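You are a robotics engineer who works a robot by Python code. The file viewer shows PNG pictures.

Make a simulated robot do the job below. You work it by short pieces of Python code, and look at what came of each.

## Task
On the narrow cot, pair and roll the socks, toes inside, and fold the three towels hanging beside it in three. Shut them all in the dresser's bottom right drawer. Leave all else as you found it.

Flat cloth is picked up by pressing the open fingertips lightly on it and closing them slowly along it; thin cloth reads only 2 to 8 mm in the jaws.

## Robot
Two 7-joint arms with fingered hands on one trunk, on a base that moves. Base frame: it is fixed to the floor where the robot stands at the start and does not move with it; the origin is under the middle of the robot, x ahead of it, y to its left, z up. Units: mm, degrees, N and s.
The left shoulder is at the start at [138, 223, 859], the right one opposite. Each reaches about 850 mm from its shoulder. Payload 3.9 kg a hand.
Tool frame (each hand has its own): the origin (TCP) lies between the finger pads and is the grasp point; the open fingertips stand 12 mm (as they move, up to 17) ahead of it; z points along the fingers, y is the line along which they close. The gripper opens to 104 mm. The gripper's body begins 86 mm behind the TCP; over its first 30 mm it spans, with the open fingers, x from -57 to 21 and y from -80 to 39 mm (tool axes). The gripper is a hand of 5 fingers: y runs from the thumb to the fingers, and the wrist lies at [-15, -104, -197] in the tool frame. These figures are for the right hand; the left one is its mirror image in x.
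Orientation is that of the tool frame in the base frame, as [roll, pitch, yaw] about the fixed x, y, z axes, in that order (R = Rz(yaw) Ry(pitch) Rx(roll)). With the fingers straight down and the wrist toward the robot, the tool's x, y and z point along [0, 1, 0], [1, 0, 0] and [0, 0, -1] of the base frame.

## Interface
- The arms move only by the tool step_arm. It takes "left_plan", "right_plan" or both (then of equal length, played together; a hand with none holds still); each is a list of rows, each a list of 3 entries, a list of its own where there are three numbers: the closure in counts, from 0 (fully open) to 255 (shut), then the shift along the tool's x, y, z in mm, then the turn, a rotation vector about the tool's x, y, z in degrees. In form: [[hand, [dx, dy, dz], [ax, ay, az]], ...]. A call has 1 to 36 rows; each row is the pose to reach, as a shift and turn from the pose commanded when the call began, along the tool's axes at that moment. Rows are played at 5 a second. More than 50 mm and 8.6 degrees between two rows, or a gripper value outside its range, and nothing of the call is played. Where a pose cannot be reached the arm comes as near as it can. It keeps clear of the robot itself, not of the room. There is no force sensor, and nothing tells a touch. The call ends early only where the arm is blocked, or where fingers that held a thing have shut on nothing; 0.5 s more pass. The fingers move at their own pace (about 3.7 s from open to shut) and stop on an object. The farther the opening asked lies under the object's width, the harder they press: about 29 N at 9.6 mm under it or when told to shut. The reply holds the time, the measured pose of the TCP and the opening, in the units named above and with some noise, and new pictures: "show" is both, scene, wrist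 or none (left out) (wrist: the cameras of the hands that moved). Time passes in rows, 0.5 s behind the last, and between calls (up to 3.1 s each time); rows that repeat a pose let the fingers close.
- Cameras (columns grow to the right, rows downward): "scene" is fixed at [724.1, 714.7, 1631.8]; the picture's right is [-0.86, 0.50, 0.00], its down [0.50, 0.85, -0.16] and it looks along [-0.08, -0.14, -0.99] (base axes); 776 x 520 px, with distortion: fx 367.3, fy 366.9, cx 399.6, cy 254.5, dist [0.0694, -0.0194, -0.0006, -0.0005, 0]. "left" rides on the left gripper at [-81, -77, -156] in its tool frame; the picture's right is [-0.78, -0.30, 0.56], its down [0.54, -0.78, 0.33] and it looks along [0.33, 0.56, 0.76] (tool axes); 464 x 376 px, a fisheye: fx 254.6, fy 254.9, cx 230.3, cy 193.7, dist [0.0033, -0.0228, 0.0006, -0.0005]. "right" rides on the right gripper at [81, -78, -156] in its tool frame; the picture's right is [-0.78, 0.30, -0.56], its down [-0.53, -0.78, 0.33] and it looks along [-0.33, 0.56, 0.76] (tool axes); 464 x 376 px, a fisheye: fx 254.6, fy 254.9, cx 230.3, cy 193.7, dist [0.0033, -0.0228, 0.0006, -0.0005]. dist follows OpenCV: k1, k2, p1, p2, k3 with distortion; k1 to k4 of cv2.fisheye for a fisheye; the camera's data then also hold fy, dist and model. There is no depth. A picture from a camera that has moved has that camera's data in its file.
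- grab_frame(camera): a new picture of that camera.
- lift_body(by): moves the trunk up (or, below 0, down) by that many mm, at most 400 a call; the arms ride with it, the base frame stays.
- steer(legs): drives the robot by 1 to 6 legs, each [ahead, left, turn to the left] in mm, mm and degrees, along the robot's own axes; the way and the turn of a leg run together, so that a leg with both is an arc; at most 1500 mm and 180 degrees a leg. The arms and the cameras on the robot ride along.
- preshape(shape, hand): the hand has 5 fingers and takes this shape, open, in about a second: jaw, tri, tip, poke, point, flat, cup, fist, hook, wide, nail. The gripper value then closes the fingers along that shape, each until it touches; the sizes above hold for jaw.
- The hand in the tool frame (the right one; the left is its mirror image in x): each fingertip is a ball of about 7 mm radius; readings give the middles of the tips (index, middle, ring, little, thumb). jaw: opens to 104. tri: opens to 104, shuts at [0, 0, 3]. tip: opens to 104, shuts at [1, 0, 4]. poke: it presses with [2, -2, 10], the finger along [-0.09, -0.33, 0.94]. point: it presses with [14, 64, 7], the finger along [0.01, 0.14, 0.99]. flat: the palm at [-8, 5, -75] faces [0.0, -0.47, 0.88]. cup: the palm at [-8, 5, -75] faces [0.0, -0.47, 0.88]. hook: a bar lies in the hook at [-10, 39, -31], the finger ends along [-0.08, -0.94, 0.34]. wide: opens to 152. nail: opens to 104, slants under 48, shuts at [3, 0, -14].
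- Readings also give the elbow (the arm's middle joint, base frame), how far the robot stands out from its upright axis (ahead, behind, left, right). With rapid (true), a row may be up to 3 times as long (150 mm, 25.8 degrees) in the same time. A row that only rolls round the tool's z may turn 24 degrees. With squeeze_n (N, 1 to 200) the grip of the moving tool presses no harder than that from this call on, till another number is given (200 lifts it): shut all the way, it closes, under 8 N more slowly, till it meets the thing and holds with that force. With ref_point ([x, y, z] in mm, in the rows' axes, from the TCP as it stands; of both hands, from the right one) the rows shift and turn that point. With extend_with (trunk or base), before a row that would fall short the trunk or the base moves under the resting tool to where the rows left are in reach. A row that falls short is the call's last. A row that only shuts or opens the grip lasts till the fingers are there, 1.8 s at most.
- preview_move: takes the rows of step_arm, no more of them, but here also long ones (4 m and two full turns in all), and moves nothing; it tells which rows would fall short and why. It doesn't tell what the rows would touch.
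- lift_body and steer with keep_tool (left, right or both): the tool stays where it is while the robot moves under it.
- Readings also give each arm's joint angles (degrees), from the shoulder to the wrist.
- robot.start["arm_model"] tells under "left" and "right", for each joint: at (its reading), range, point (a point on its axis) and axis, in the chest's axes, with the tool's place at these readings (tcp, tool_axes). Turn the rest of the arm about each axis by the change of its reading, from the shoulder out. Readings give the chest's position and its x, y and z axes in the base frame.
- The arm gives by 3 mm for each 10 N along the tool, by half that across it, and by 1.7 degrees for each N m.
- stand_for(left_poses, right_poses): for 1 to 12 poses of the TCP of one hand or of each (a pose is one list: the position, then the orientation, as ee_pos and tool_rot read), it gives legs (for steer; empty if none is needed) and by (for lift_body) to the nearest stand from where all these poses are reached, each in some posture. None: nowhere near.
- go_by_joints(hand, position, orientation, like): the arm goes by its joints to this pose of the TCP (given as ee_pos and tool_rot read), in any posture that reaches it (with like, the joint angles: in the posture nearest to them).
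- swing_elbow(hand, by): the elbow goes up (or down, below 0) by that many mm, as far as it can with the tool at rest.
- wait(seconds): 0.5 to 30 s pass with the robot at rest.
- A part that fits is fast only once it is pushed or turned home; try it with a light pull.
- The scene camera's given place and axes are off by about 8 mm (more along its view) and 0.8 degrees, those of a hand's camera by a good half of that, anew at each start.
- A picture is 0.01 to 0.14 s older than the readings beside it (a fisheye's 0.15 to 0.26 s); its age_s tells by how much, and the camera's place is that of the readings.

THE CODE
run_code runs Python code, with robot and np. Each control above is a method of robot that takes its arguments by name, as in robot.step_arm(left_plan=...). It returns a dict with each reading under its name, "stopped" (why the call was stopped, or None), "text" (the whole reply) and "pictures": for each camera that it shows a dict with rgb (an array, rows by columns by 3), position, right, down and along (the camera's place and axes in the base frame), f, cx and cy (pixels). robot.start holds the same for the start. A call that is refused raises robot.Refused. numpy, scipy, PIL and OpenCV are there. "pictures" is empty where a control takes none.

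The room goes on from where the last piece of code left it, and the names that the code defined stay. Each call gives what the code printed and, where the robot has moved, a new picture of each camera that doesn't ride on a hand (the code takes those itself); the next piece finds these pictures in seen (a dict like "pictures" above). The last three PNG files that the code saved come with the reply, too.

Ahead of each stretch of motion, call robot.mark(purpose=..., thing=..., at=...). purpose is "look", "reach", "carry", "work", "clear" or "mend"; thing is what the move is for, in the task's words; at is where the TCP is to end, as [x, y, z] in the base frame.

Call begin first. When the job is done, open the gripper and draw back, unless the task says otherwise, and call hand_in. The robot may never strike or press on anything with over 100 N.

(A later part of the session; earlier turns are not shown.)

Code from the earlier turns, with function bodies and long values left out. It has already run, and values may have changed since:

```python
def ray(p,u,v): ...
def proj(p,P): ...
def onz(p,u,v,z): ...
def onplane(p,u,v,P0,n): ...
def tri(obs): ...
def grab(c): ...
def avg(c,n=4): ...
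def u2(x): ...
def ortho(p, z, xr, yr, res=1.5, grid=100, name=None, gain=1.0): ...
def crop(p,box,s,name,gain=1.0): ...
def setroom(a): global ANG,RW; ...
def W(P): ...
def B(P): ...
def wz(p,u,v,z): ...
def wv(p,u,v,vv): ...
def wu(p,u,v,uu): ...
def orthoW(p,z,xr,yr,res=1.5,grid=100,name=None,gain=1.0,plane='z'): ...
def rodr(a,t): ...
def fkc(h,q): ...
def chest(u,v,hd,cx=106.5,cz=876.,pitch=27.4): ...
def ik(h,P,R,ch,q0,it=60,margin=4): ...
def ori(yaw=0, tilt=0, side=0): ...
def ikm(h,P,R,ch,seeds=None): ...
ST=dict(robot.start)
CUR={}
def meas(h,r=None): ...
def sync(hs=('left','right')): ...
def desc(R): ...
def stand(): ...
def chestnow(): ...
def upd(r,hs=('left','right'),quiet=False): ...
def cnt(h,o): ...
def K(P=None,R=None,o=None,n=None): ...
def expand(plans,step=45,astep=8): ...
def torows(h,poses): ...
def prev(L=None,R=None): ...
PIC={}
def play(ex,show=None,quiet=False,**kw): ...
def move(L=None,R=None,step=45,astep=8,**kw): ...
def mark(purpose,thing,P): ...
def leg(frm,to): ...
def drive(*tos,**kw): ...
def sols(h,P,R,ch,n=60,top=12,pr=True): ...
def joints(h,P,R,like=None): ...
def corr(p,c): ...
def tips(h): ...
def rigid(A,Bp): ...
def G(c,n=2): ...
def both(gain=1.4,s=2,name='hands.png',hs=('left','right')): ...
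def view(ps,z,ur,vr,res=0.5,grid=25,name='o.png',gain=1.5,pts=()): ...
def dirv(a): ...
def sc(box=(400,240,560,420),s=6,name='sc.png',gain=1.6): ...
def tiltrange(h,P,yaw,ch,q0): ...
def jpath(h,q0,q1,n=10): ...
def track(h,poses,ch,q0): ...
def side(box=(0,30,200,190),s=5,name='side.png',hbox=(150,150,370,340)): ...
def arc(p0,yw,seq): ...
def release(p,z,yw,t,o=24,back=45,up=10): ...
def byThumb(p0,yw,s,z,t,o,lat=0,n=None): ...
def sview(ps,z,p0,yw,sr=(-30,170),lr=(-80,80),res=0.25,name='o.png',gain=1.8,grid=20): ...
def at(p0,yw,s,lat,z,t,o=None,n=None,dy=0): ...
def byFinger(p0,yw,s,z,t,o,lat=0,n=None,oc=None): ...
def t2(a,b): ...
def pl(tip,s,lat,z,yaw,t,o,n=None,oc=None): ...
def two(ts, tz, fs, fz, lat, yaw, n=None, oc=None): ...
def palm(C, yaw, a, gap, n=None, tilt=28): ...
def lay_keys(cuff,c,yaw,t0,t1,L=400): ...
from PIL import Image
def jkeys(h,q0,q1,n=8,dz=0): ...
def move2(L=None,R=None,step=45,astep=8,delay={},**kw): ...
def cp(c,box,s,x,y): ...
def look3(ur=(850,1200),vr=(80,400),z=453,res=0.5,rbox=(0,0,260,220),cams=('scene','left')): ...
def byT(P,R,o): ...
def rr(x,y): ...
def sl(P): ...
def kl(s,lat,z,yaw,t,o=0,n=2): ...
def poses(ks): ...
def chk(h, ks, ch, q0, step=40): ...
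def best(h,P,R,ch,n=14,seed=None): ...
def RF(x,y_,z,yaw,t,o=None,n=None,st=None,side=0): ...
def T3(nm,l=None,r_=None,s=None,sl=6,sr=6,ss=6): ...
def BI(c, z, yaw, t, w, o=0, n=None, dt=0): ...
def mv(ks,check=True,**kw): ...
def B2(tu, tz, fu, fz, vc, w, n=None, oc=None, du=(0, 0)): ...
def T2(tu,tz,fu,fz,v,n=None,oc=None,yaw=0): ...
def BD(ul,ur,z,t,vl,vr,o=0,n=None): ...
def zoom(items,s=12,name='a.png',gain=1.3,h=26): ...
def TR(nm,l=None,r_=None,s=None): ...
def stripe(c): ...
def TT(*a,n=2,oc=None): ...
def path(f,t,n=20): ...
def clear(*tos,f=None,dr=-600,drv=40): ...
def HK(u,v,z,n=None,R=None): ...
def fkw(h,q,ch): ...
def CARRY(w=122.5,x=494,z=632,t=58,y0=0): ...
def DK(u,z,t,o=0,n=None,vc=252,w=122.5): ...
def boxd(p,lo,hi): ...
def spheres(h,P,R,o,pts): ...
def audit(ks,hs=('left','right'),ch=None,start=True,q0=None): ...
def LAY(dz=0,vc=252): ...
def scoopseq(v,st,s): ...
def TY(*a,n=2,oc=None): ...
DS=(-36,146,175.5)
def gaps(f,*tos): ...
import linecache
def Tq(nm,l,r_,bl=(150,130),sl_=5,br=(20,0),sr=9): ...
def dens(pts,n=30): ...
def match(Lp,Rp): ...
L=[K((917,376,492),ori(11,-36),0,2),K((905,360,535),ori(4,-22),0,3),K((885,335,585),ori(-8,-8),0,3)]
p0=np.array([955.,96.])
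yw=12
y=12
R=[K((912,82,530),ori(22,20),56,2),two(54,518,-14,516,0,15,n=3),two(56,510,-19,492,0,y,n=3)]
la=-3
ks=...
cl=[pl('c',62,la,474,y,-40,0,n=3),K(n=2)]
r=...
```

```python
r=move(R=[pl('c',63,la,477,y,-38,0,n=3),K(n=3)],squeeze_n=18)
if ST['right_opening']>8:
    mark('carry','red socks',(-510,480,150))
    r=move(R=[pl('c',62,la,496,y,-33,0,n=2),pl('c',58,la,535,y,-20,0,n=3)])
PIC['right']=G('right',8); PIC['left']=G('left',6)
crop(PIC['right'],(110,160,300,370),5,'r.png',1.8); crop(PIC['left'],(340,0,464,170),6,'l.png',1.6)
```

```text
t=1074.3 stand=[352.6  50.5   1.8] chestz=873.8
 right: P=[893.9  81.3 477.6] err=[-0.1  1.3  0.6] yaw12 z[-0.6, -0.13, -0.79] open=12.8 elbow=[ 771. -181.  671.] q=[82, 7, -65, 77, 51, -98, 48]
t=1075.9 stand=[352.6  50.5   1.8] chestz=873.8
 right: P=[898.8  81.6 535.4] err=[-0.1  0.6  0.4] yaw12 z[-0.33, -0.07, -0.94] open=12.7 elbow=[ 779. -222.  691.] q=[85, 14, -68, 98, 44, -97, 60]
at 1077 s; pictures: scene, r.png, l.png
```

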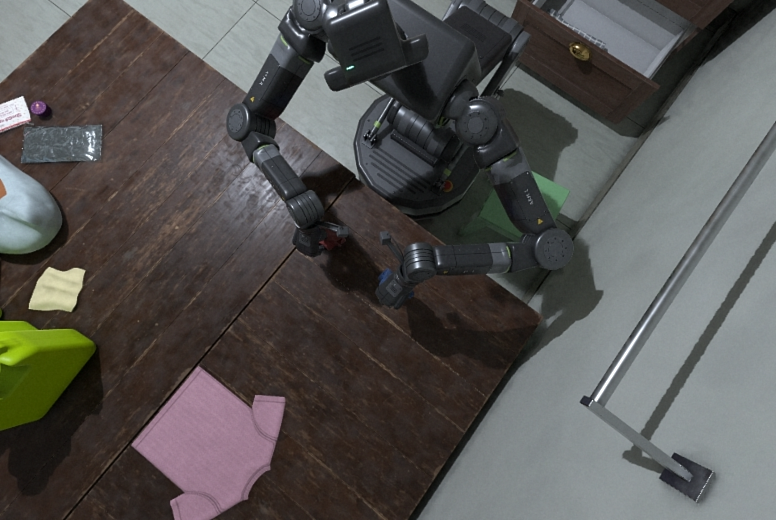

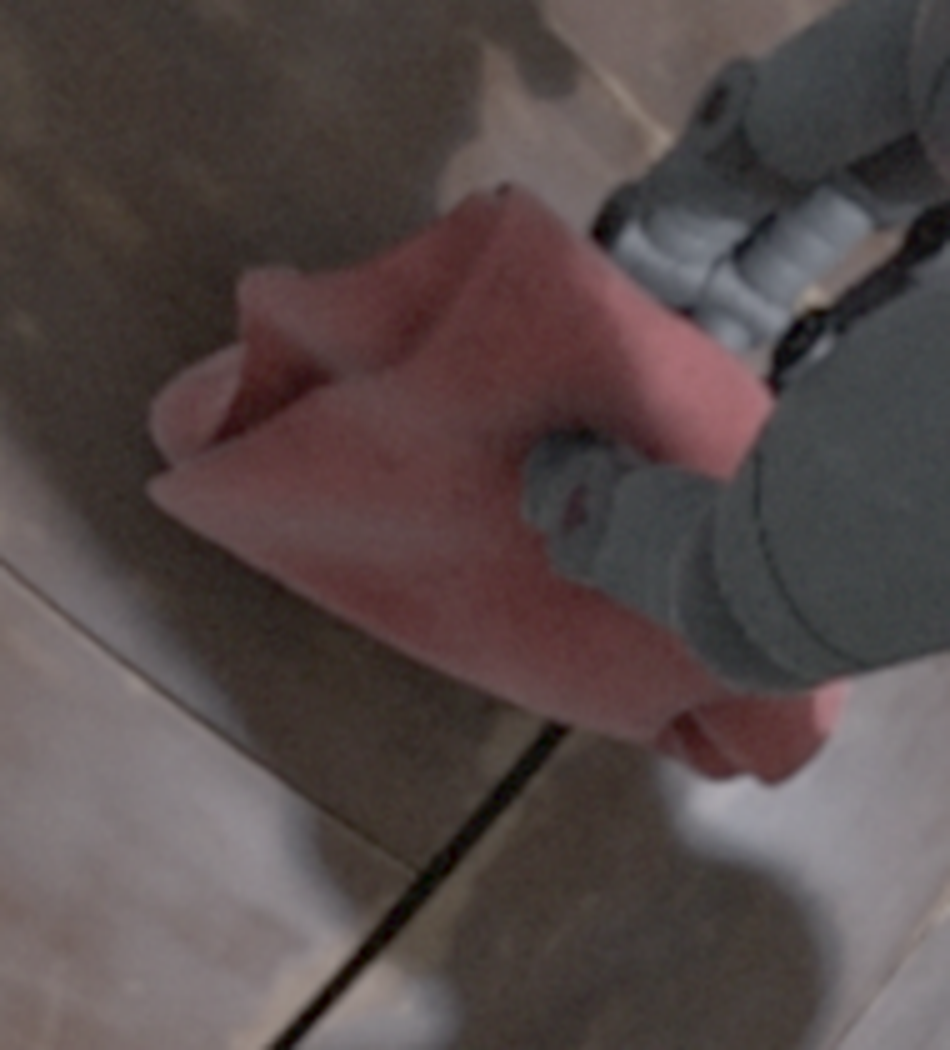

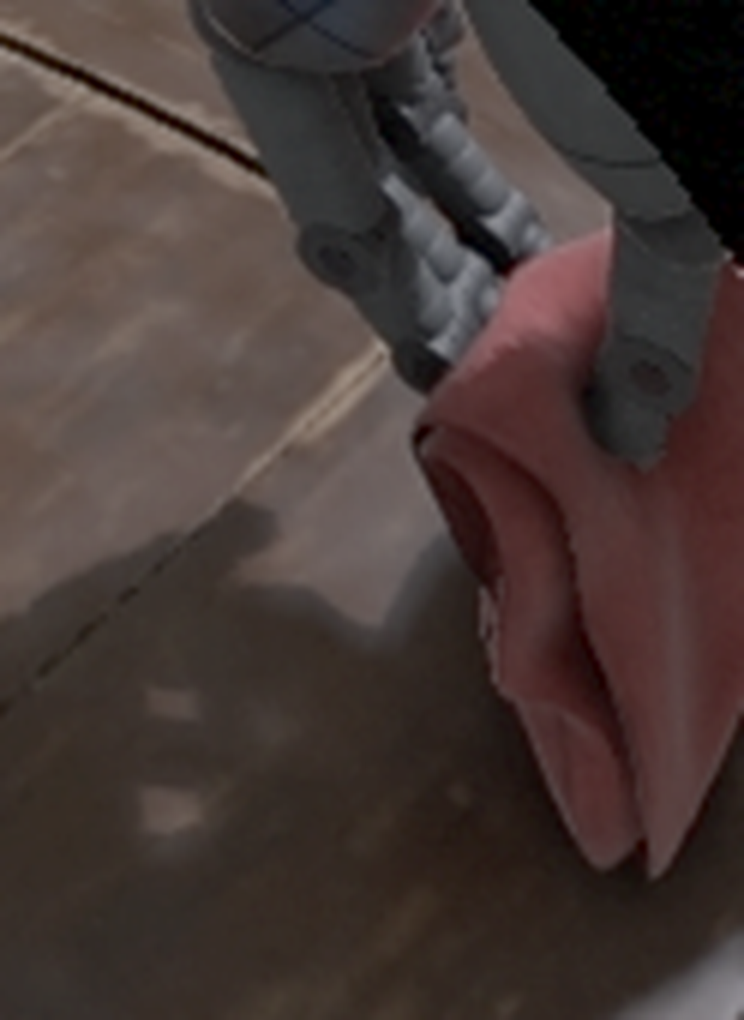

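```python
car=(RF(472,138,590,0,-4,0),RF(472,-138,590,0,-4,0))
r=prev(L=[car[0]],R=[car[1]])
ch=chestnow(); q0={}
for i,h in enumerate(('left','right')):
    E,m,ev,qs=chk(h,[K(*CUR[h]),car[i]],ch,ST[h+'_joint angles']); q0[h]=qs[-1]; print(h,E,m,ev,qs[-1].round())
for wp in [(-15,-85,95),(0,-85,90),(10,-90,90),(-10,-75,95)]: print(wp,gaps(stand(),wp,DS))
def LR(ul,zl,tl,ur,zr,tr,ol=0,or_=0,n=None,vl=205,vr=490): return K((ul,vl,zl),ori(180,tl),ol,n),K((ur,vr,zr),ori(180,tr),or_,n)
carD=(RF(472,138,590,0,-4,0,st=DS),RF(472,-138,590,0,-4,0,st=DS))
down=[carD,(K((-490,130,480),ori(178,-8),0),K((-480,410,480),ori(178,-8),0)),LR(-455,345,-18,-455,345,-18),LR(-432,225,-26,-437,225,-26)]
sweep=[LR(-440,200,-28,-447,198,-28),LR(-464,172,-32,-485,158,-32),LR(-480,158,-36,-508,129,-36)]
rel=[LR(-498,158,-18,-526,130,-18,44,44),LR(-500,200,-14,-524,190,-14,52,52),LR(-490,320,-12,-500,320,-12,54,54)]
audit(down+sweep+rel,ch=chest(*DS),start=False,q0=q0)
```

```text
every row is in reach
left fingertips at the last pose, as now bent (base frame): [[700.0, 497.0, 585.0], [691.0, 513.0, 585.0], [682.0, 527.0, 588.0], [677.0, 541.0, 601.0], [672.0, 489.0, 589.0]]
right fingertips at the last pose, as now bent (base frame): [[803.0, 255.0, 585.0], [809.0, 239.0, 585.0], [813.0, 223.0, 588.0], [850.0, 223.0, 599.0], [784.0, 240.0, 589.0]]
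left 0 5 571 [  76.   43.  -61.  139.   35. -103.   74.]
right 0 5 -221 [  78.   45.  -63.  139.   36. -102.   76.]
(-15, -85, 95) (np.float64(258.0), np.float64(283.0), 73, np.float64(-513.0), 691)
(0, -85, 90) (np.float64(266.0), np.float64(283.0), 73, np.float64(-515.0), 675)
(10, -90, 90) (np.float64(266.0), np.float64(283.0), 75, np.float64(-520.0), 674)
(-10, -75, 95) (np.float64(256.0), np.float64(283.0), 75, np.float64(-503.0), 671)
left ik err 0.3 margin 7 {'front': (63, 2), 'lside': (91, 2), 'rside': (301, 5), 'dresser': (54, 5), 'ldrawer': (59, 0), 'handle': (115, 1), 'floor': (34, 6), 'inner': (67, 2)}
right ik err 140.6 margin 2 {'front': (68, 2), 'lside': (335, 5), 'rside': (56, 2), 'dresser': (26, 5), 'ldrawer': (279, 0), 'handle': (57, 0), 'floor': (6, 6), 'inner': (72, 2)}
at 1077 s; pictures: scene
```

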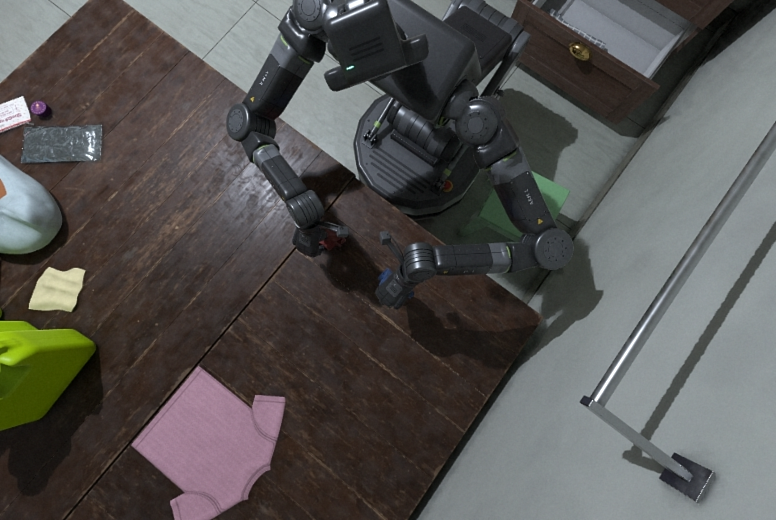

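```python
chD=chest(*DS)
for yawr in (180,170,160):
  for vr in (490,):
    q=q0['right'].copy(); print('yaw',yawr)
    seq=[k[1] for k in down+sweep+rel]
    seq=[seq[0]]+[K(k['P'],ori(yawr,np.degrees(np.arcsin(-k['R'][0,2])))) for k in seq[1:]]
    E,m,ev,qs=chk('right',seq,chD,q); print(E,m,ev,qs[-1].round())
    for k in seq[2:8]:
        b=best('right',k['P'],k['R'],chD,4,q); print('   ',k['P'],round(b[2]),round(-b[1]),b[3].round().astype(int).tolist(),b[4].round())
```

```text
yaw 180
21 5 676 [ 62.  59. -81.  97.  28. -41.  59.]
    [-455.  490.  345.] 0 38 [28, 53, -33, 106, 33, -60, 33] [-156.  634.  651.]
    [-437.  490.  225.] 0 64 [56, 50, -80, 80, 41, -40, 45] [-249.  624.  660.]
    [-447.  490.  198.] 0 67 [53, 44, -74, 70, 45, -40, 35] [-254.  599.  635.]
    [-485.  490.  158.] 0 41 [60, 30, -80, 43, 65, -36, 16] [-309.  537.  613.]
    [-508.  490.  129.] 13 8 [61, 12, -46, 10, 52, -38, -11] [-345.  447.  597.]
    [-526.  490.  130.] 0 28 [56, 23, -71, 30, 61, -20, 9] [-304.  502.  591.]
yaw 170
20 5 672 [ 65.  59. -84.  98.  24. -46.  73.]
    [-455.  490.  345.] 0 37 [55, 64, -71, 107, 32, -53, 65] [-216.  669.  716.]
    [-437.  490.  225.] 0 63 [54, 50, -78, 81, 38, -42, 56] [-243.  624.  657.]
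    [-447.  490.  198.] 0 67 [55, 44, -79, 71, 44, -39, 49] [-260.  603.  640.]
    [-485.  490.  158.] 0 41 [59, 30, -78, 43, 62, -37, 27] [-304.  539.  611.]
    [-508.  490.  129.] 13 8 [63, 14, -77, 10, 81, -35, 0] [-344.  453.  598.]
    [-526.  490.  130.] 0 30 [60, 24, -86, 32, 54, -18, 38] [-314.  508.  600.]
yaw 160
19 5 669 [ 67.  58. -88.  99.  23. -51.  86.]
    [-455.  490.  345.] 0 36 [53, 63, -70, 108, 30, -57, 75] [-215.  667.  711.]
    [-437.  490.  225.] 0 63 [52, 50, -75, 81, 36, -44, 66] [-238.  623.  654.]
    [-447.  490.  198.] 0 67 [53, 44, -76, 71, 42, -42, 59] [-254.  602.  637.]
    [-485.  490.  158.] 0 42 [53, 29, -60, 44, 50, -43, 33] [-282.  532.  596.]
    [-508.  490.  129.] 12 5 [62, 11, -39, 7, 47, -38, 6] [-348.  446.  600.]
    [-526.  490.  130.] 0 32 [58, 24, -80, 34, 43, -23, 53] [-308.  506.  595.]
at 1077 s; pictures: none, as the robot has not moved
```

```python
PIC['scene']=G('scene',6); crop(PIC['scene'],(440,120,600,300),6,'s.png',1.5)
for px in ((569,191),(523,167),(541,247)):
    print(px,[wz(PIC['scene'],*px,z).round()[:2].tolist() for z in (0,200,300,400,450,500)])
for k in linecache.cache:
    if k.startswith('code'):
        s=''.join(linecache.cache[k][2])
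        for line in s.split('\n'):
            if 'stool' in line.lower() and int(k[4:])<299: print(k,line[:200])
```

```text
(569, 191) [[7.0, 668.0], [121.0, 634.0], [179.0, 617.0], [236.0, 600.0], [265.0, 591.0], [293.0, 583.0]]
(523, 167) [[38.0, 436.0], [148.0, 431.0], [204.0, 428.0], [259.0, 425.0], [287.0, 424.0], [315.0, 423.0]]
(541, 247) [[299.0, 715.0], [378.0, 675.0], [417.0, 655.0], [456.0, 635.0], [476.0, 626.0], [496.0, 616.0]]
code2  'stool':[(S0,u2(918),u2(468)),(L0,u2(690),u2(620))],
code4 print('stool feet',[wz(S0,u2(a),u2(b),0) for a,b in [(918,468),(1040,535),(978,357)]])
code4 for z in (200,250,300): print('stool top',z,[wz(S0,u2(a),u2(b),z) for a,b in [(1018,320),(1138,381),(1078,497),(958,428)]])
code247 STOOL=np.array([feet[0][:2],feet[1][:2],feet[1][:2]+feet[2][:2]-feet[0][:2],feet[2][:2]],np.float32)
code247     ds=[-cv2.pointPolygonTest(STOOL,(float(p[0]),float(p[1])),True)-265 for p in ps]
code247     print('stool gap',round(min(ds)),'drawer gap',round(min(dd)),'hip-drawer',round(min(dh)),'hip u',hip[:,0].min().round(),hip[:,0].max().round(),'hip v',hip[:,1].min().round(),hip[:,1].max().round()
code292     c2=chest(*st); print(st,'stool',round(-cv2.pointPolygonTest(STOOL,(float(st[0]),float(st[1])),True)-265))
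at 1077 s; pictures: s.png
```

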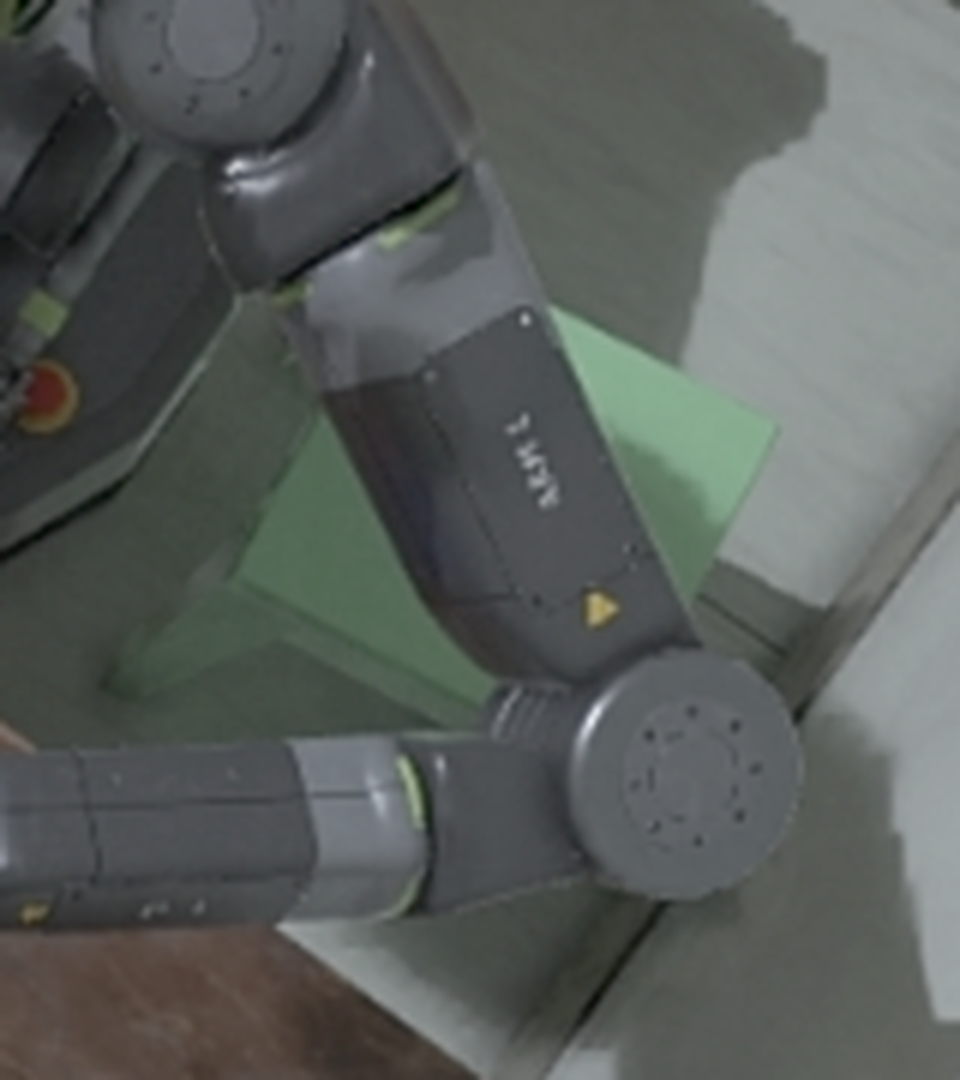

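```python
car=(RF(480,140,562,0,22,0),RF(480,-140,562,0,22,0))
mark('carry','sock rolls',(-478,478,128))
r=mv([car],step=35)
st=stand(); WP=(0,-85,90)
def rel2(P): 
    d=np.array(P[:2])-np.array(st[:2]); return np.array([d@dirv(st[2]),d@dirv(st[2]+90),P[2]])
els={h:rel2(W(ST[h+'_elbow'])) for h in ('left','right')}; print(els)
ps=np.vstack([path(st,WP,30),path(WP,DS,30)])
for h,e in els.items():
    E=np.array([p[:2]+e[0]*dirv(p[2])+e[1]*dirv(p[2]+90) for p in ps]); print(h,'u min',E[:,0].min().round(),'v max',E[:,1].max().round())
print(gaps(st,WP,DS)); both(1.6)
```

```text
t=1078.6 stand=[352.6  50.5   1.8] chestz=874.3
 left: P=[828.  205.9 562.2] err=[0.1 0.2 0.2] yaw2 z[0.37, 0.01, -0.93] open=14.2 elbow=[594. 507. 649.] q=[55, 46, -68, 144, -15, -91, 74]
 right: P=[836.6 -73.8 561.5] err=[-0.2  0.4 -0.5] yaw2 z[0.38, 0.01, -0.93] open=10.2 elbow=[ 661. -397.  685.] q=[69, 49, -83, 144, -13, -94, 85]
{'left': array([255.8, 448.5, 649. ]), 'right': array([ 294.4, -456.7,  685. ])}
left u min -488.0 v max 588.0
right u min -294.0 v max 643.0
(np.float64(266.0), np.float64(283.0), 73, np.float64(-515.0), 675)
at 1080 s; pictures: scene, hands.png
```

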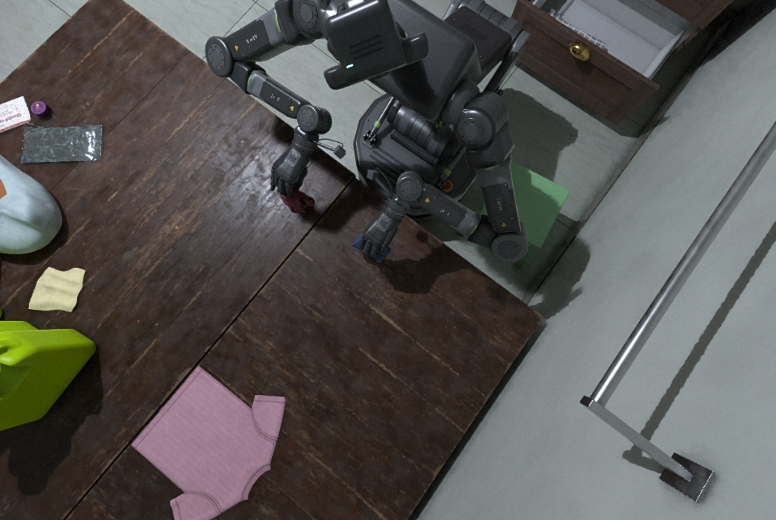

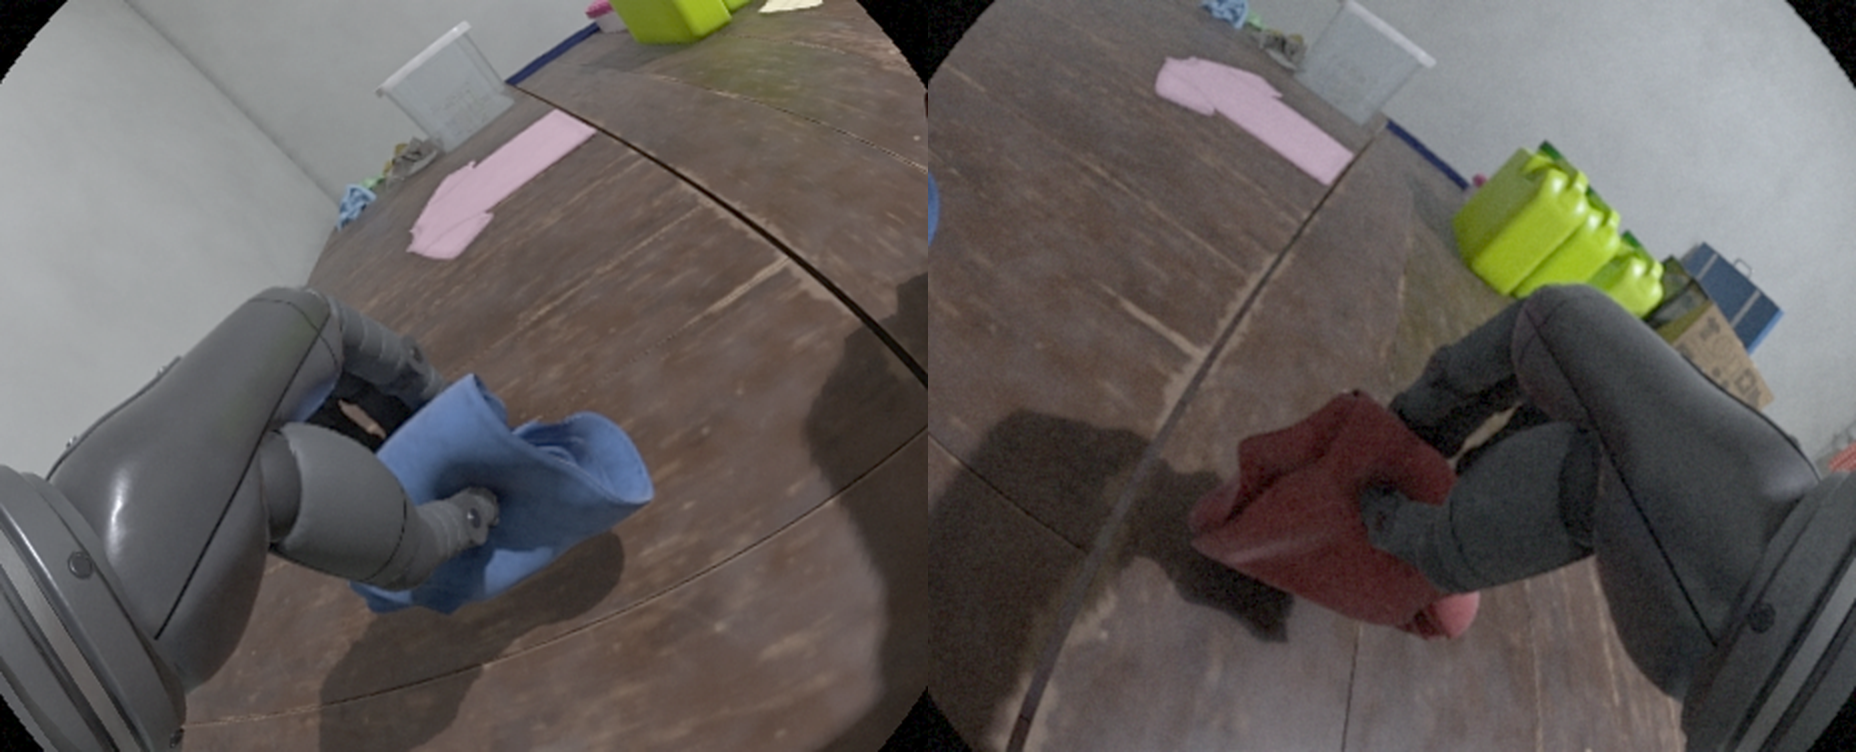

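```python
r=drive(WP,DS)
both(1.7)
down=[(K((-495,120,470),ori(178,4),0),K((-485,395,470),ori(178,4),0)),LR(-460,345,-16,-455,345,-16,vl=190,vr=470),LR(-432,235,-25,-422,240,-24,vr=478)]
sweep=[LR(-440,200,-28,-428,198,-26,vr=478),LR(-462,173,-32,-460,158,-28,vr=478),LR(-478,159,-35,-482,128,-31,vr=478)]
rel=[LR(-496,159,-18,-500,130,-16,44,44,vr=478),LR(-500,200,-14,-502,190,-14,52,52,vr=478),LR(-490,320,-12,-495,320,-12,54,54,vr=478)]
al=down+sweep+rel; audit(al)
r=prev(L=[k[0] for k in al],R=[k[1] for k in al])
```

```text
t=1088.2 stand=[ -39.3  146.3 -184.7] chestz=874.2
 left: P=[-530.4   46.   562.8] err=[0. 0. 0.] yaw175 z[-0.37, 0.03, -0.93] open=11.7 elbow=[-333. -279.  648.] q=[55, 46, -68, 144, -15, -91, 74]
 right: P=[-506.6  325.   561.6] err=[0. 0. 0.] yaw175 z[-0.37, 0.03, -0.93] open=6.9 elbow=[-295.  625.  685.] q=[69, 49, -83, 144, -13, -94, 85]
left ik err 0.2 margin 3 {'front': (61, 2), 'lside': (87, 2), 'rside': (302, 6), 'dresser': (60, 5), 'ldrawer': (72, 0), 'handle': (127, 1), 'floor': (35, 6), 'inner': (68, 2)}
right ik err 1.1 margin 2 {'front': (50, 2), 'lside': (323, 5), 'rside': (68, 2), 'dresser': (57, 8), 'ldrawer': (312, 0), 'handle': (63, 0), 'floor': (7, 6), 'inner': (58, 3)}
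every row is in reach
left fingertips at the last pose, as now bent (base frame): [[-545.0, 6.0, 313.0], [-539.0, -10.0, 313.0], [-531.0, -25.0, 316.0], [-527.0, -38.0, 329.0], [-518.0, 6.0, 320.0]]
right fingertips at the last pose, as now bent (base frame): [[-646.0, 247.0, 313.0], [-648.0, 266.0, 315.0], [-651.0, 281.0, 319.0], [-693.0, 280.0, 324.0], [-627.0, 253.0, 320.0]]
at 1090 s; pictures: scene, hands.png
```

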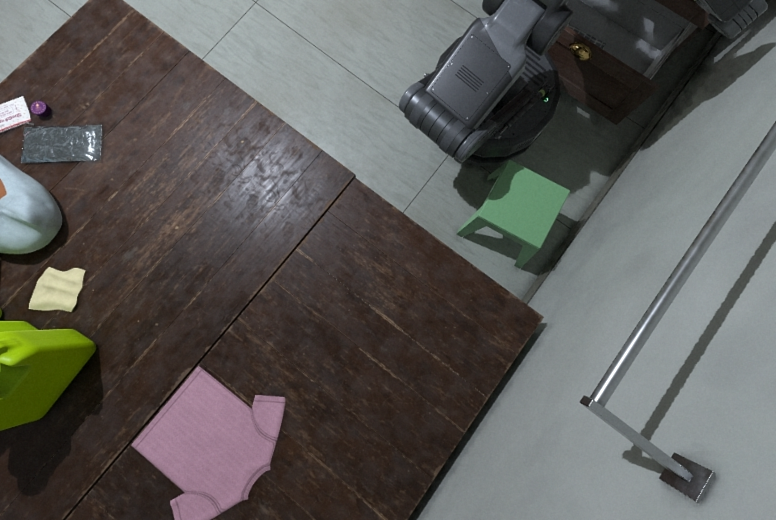

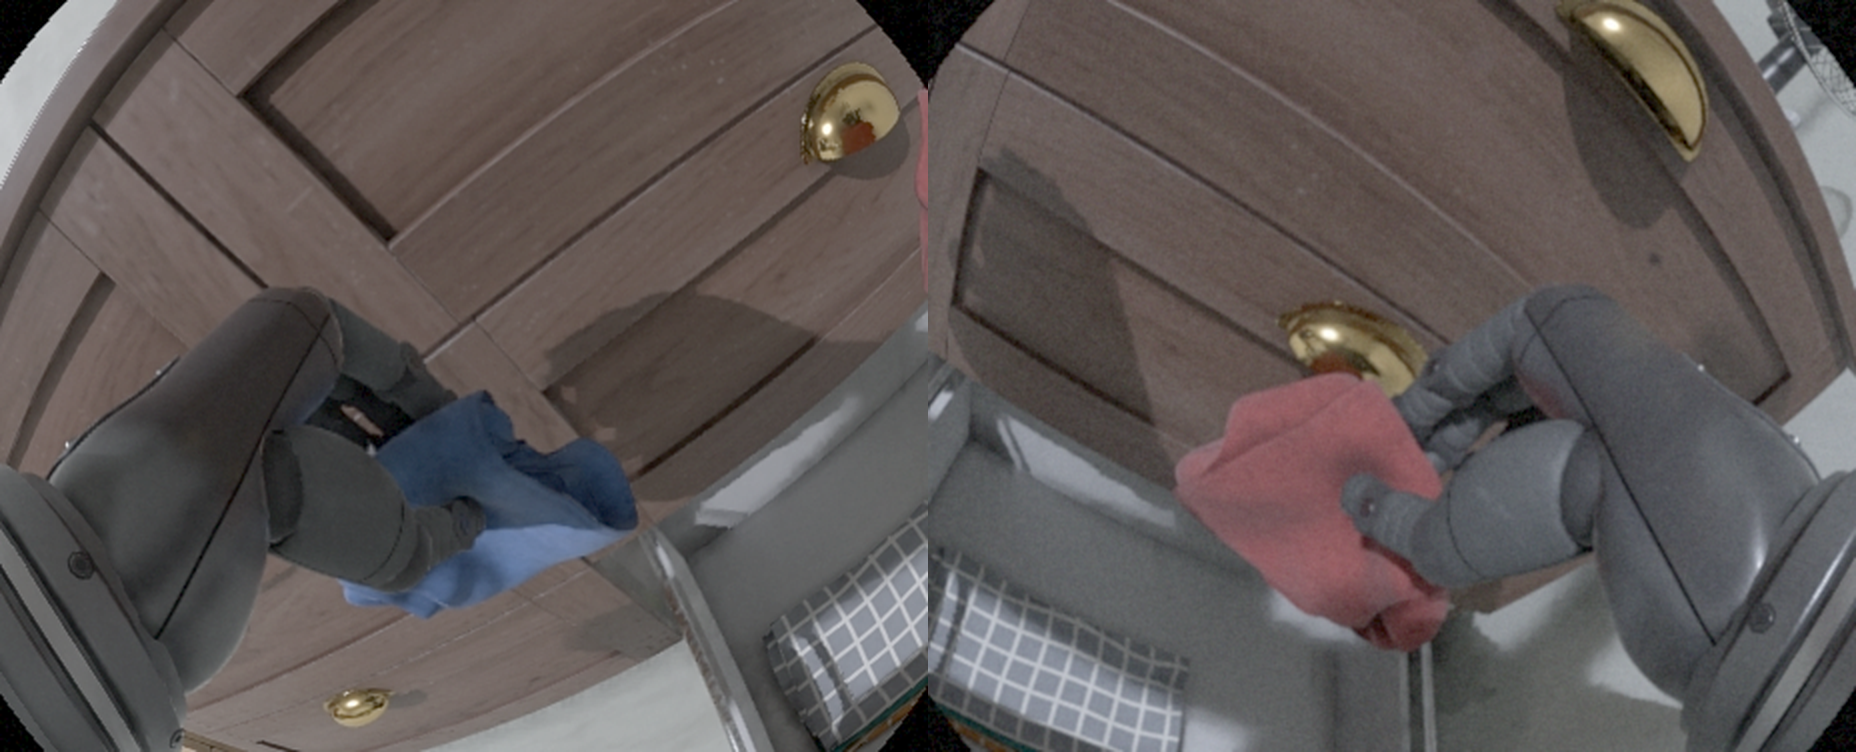

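```python
r=mv(down,step=38,check=False)
for c in ('left','right'): PIC[c]=G(c,6)
both(1.7)
view([PIC['left'],PIC['right']],130,(-620,-320),(40,620),res=0.65,grid=50,gain=1.8)
```

```text
t=1093.1 stand=[ -39.3  146.3 -184.7] chestz=874.1
 left: P=[-432.1  204.7  234.1] err=[-0.1 -0.3 -0.9] yaw180 z[0.42, 0.0, -0.91] open=10.6 elbow=[-313.  -80.  550.] q=[47, 8, -72, 76, 9, -72, 73]
 right: P=[-422.2  478.6  239.9] err=[-0.2  0.6 -0.1] yaw-180 z[0.41, -0.0, -0.91] open=5.1 elbow=[-259.  641.  685.] q=[63, 54, -94, 90, 32, -38, 62]
at 1102 s; pictures: scene, hands.png, o.png
```

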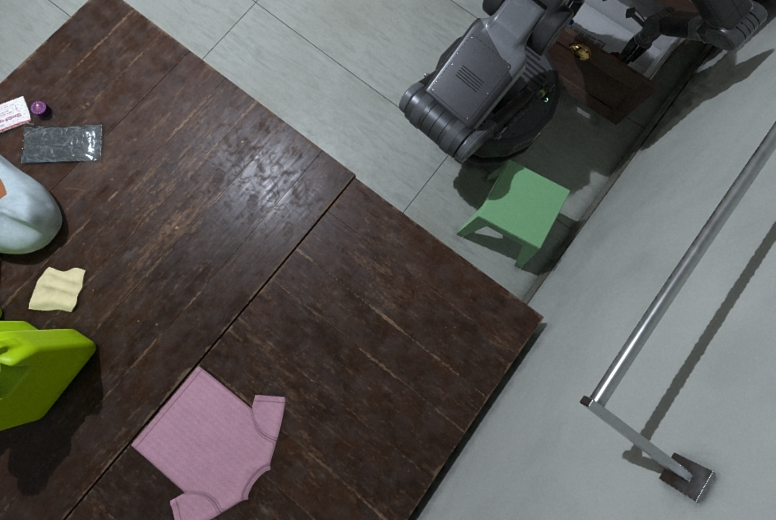

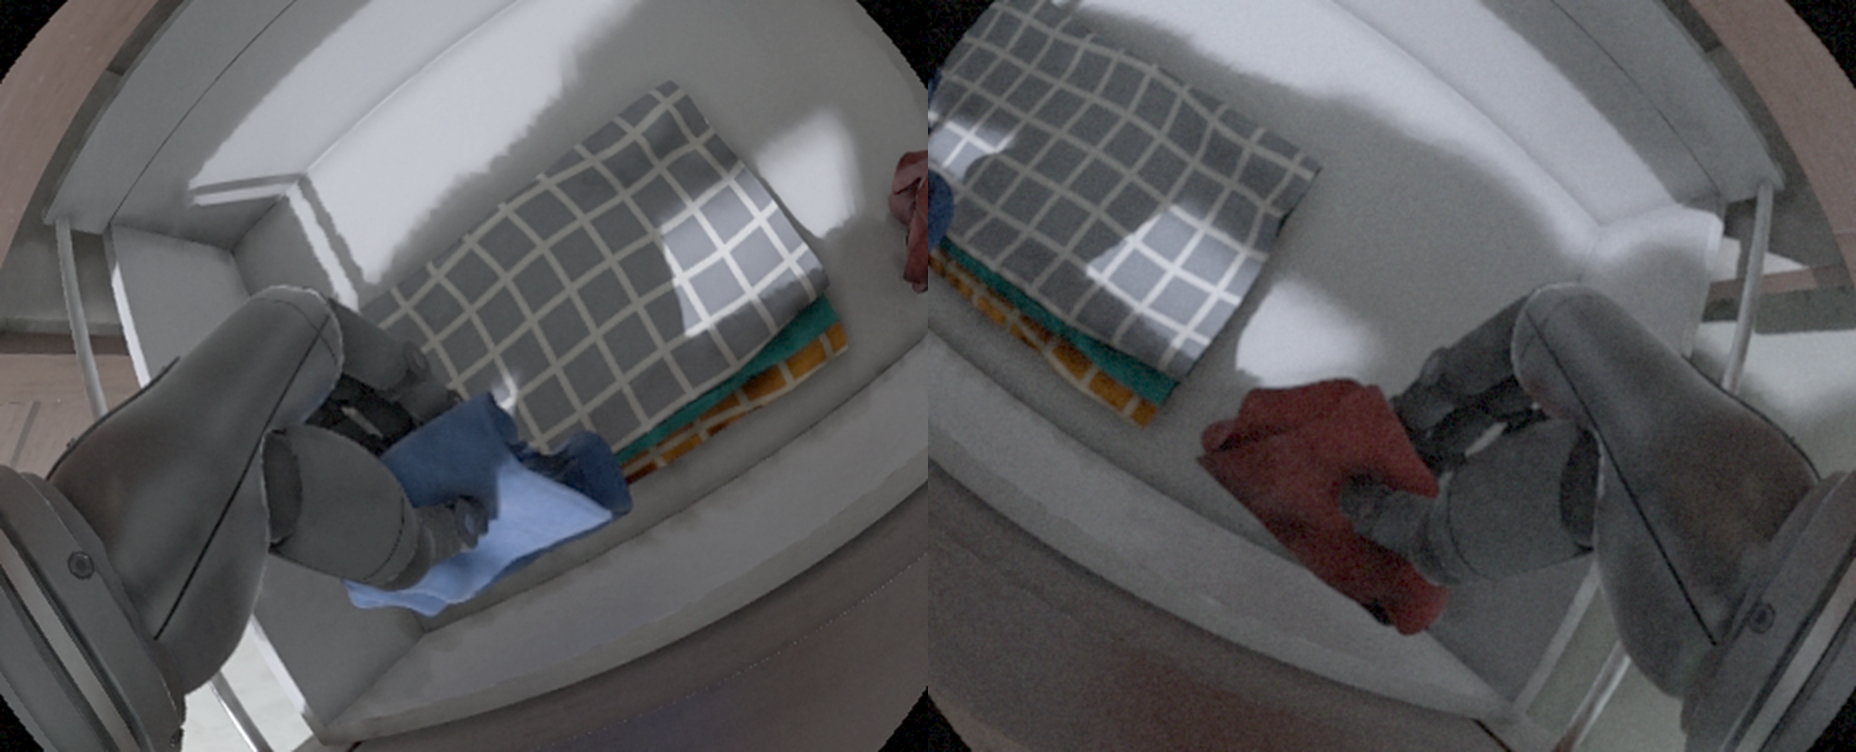

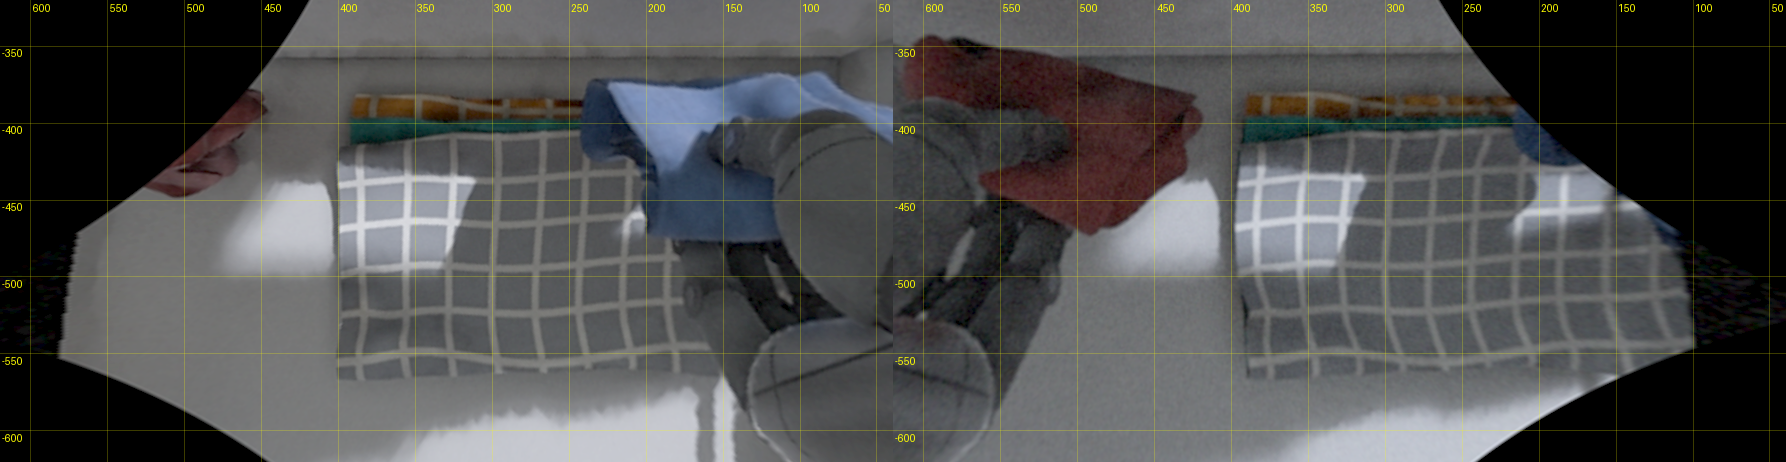

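```python
sweep=[LR(-442,203,-28,-426,208,-26,vr=480),LR(-462,178,-31,-450,172,-27,vr=480),LR(-480,163,-33,-476,142,-28,vr=480),LR(-489,157,-35,-491,128,-29,vr=480)]
r=mv(sweep,step=24)
for c in ('left','right'): PIC[c]=G(c,2)
ims=[np.array(Image.fromarray((255*(PIC[h]['rgb']/255.)**(1/1.8)).astype(np.uint8)).resize((928,752),Image.LANCZOS)) for h in ('left','right')]
Image.fromarray(np.hstack(ims)).save('hands.png')
```

```text
t=1103.5 stand=[ -39.2  146.3 -184.7] chestz=873.9
 left: P=[-489.9  205.8  156. ] err=[-0.9  0.8 -1. ] yaw180 z[0.58, -0.0, -0.82] open=10.6 elbow=[-363.   41.  594.] q=[60, -13, -70, 18, 34, -47, 48]
 right: P=[-491.4  480.6  127.9] err=[-0.4  0.6 -0.1] yaw180 z[0.49, -0.0, -0.87] open=5.2 elbow=[-331.  508.  607.] q=[64, 24, -97, 33, 80, -26, 14]
at 1104 s; pictures: scene, hands.png
```

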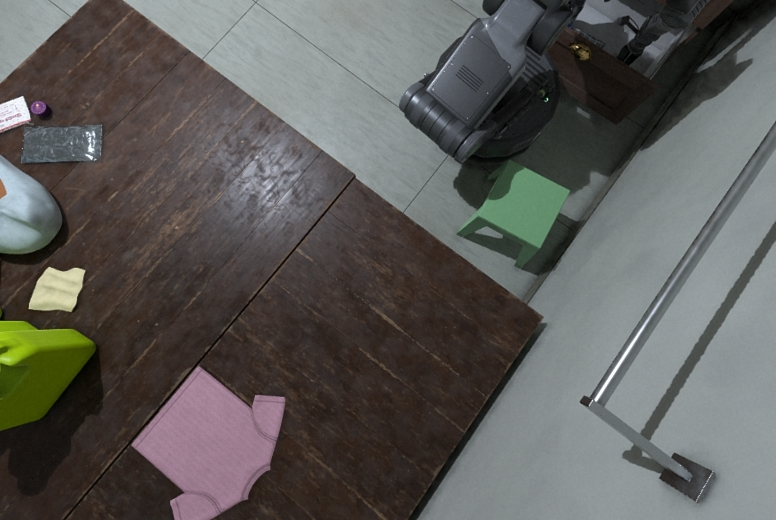

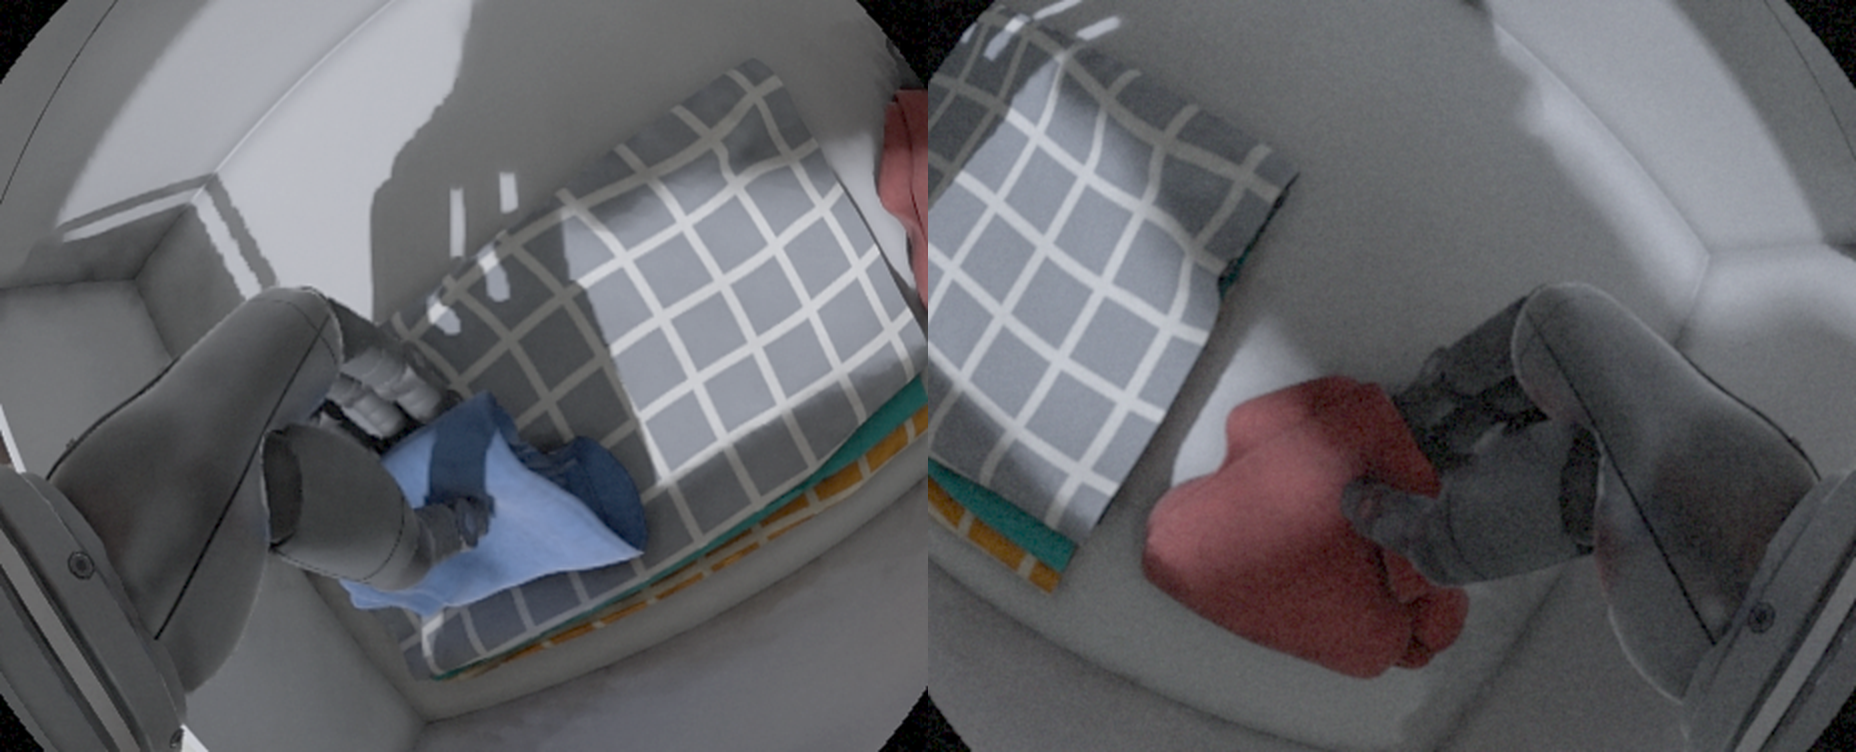

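```python
def tw(v,tu,tz,fu,fz,n=None):
    global p0,yw
    p0=np.array([0.,v]); yw=180
    return two(tu,tz,fu,fz,0,180,n)
L=[tw(205,-474,162,-505,146,2),tw(205,-472,162,-526,146,3),tw(205,-471,166,-546,155,3),tw(205,-468,190,-546,182,2),K((-495,205,245),ori(180,-10),60,2)]
R=[tw(480,-477,134,-505,117,2),tw(480,-475,136,-522,116,3),tw(480,-473,142,-538,122,3),tw(480,-468,168,-540,155,2),K((-490,470,230),ori(180,-10),56,2)]
ks=list(zip(L,R)); audit(ks)
for a,b in ks: print(a['P'].round(),round(a['o']),b['P'].round(),round(b['o']))
mark('clear','sock rolls',R[-1]['P'])
r=mv(ks)
for c in ('left','right'): PIC[c]=G(c,4)
ims=[np.array(Image.fromarray((255*(PIC[h]['rgb']/255.)**(1/1.8)).astype(np.uint8)).resize((928,752),Image.LANCZOS)) for h in ('left','right')]
Image.fromarray(np.hstack(ims)).save('hands.png')
view([PIC['left'],PIC['right']],140,(-620,-320),(40,620),res=0.65,grid=50,gain=1.8)
```

```text
left ik err 0.3 margin 15 {'front': (51, 2), 'lside': (91, 0), 'rside': (301, 1), 'dresser': (66, 0), 'ldrawer': (145, 2), 'handle': (136, 0), 'floor': (35, 1), 'inner': (99, 2)}
right ik err 0.3 margin 30 {'front': (55, 3), 'lside': (325, 0), 'rside': (66, 3), 'dresser': (67, 0), 'ldrawer': (384, 0), 'handle': (155, 0), 'floor': (5, 1), 'inner': (98, 4)}
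[-491.  205.  157.] 21 [-493.  480.  129.] 19
[-500.  205.  157.] 42 [-500.  480.  129.] 37
[-509.  205.  164.] 62 [-506.  480.  135.] 54
[-507.  205.  189.] 64 [-505.  480.  165.] 59
[-495.  205.  245.] 60 [-490.  470.  230.] 56
t=1106.9 stand=[ -39.3  146.3 -184.7] chestz=874.3
 left: P=[-495.   204.3  243.8] err=[ 0.  -0.7 -1.2] yaw180 z[0.18, -0.0, -0.98] open=59.4 elbow=[-360.  -85.  573.] q=[57, 9, -86, 75, 3, -68, 89]
 right: P=[-490.2  470.5  229.9] err=[-0.2  0.5 -0.1] yaw180 z[0.17, -0.0, -0.99] open=56.4 elbow=[-243.  620.  650.] q=[52, 49, -78, 83, 13, -33, 67]
at 1107 s; pictures: scene, hands.png, o.png
```

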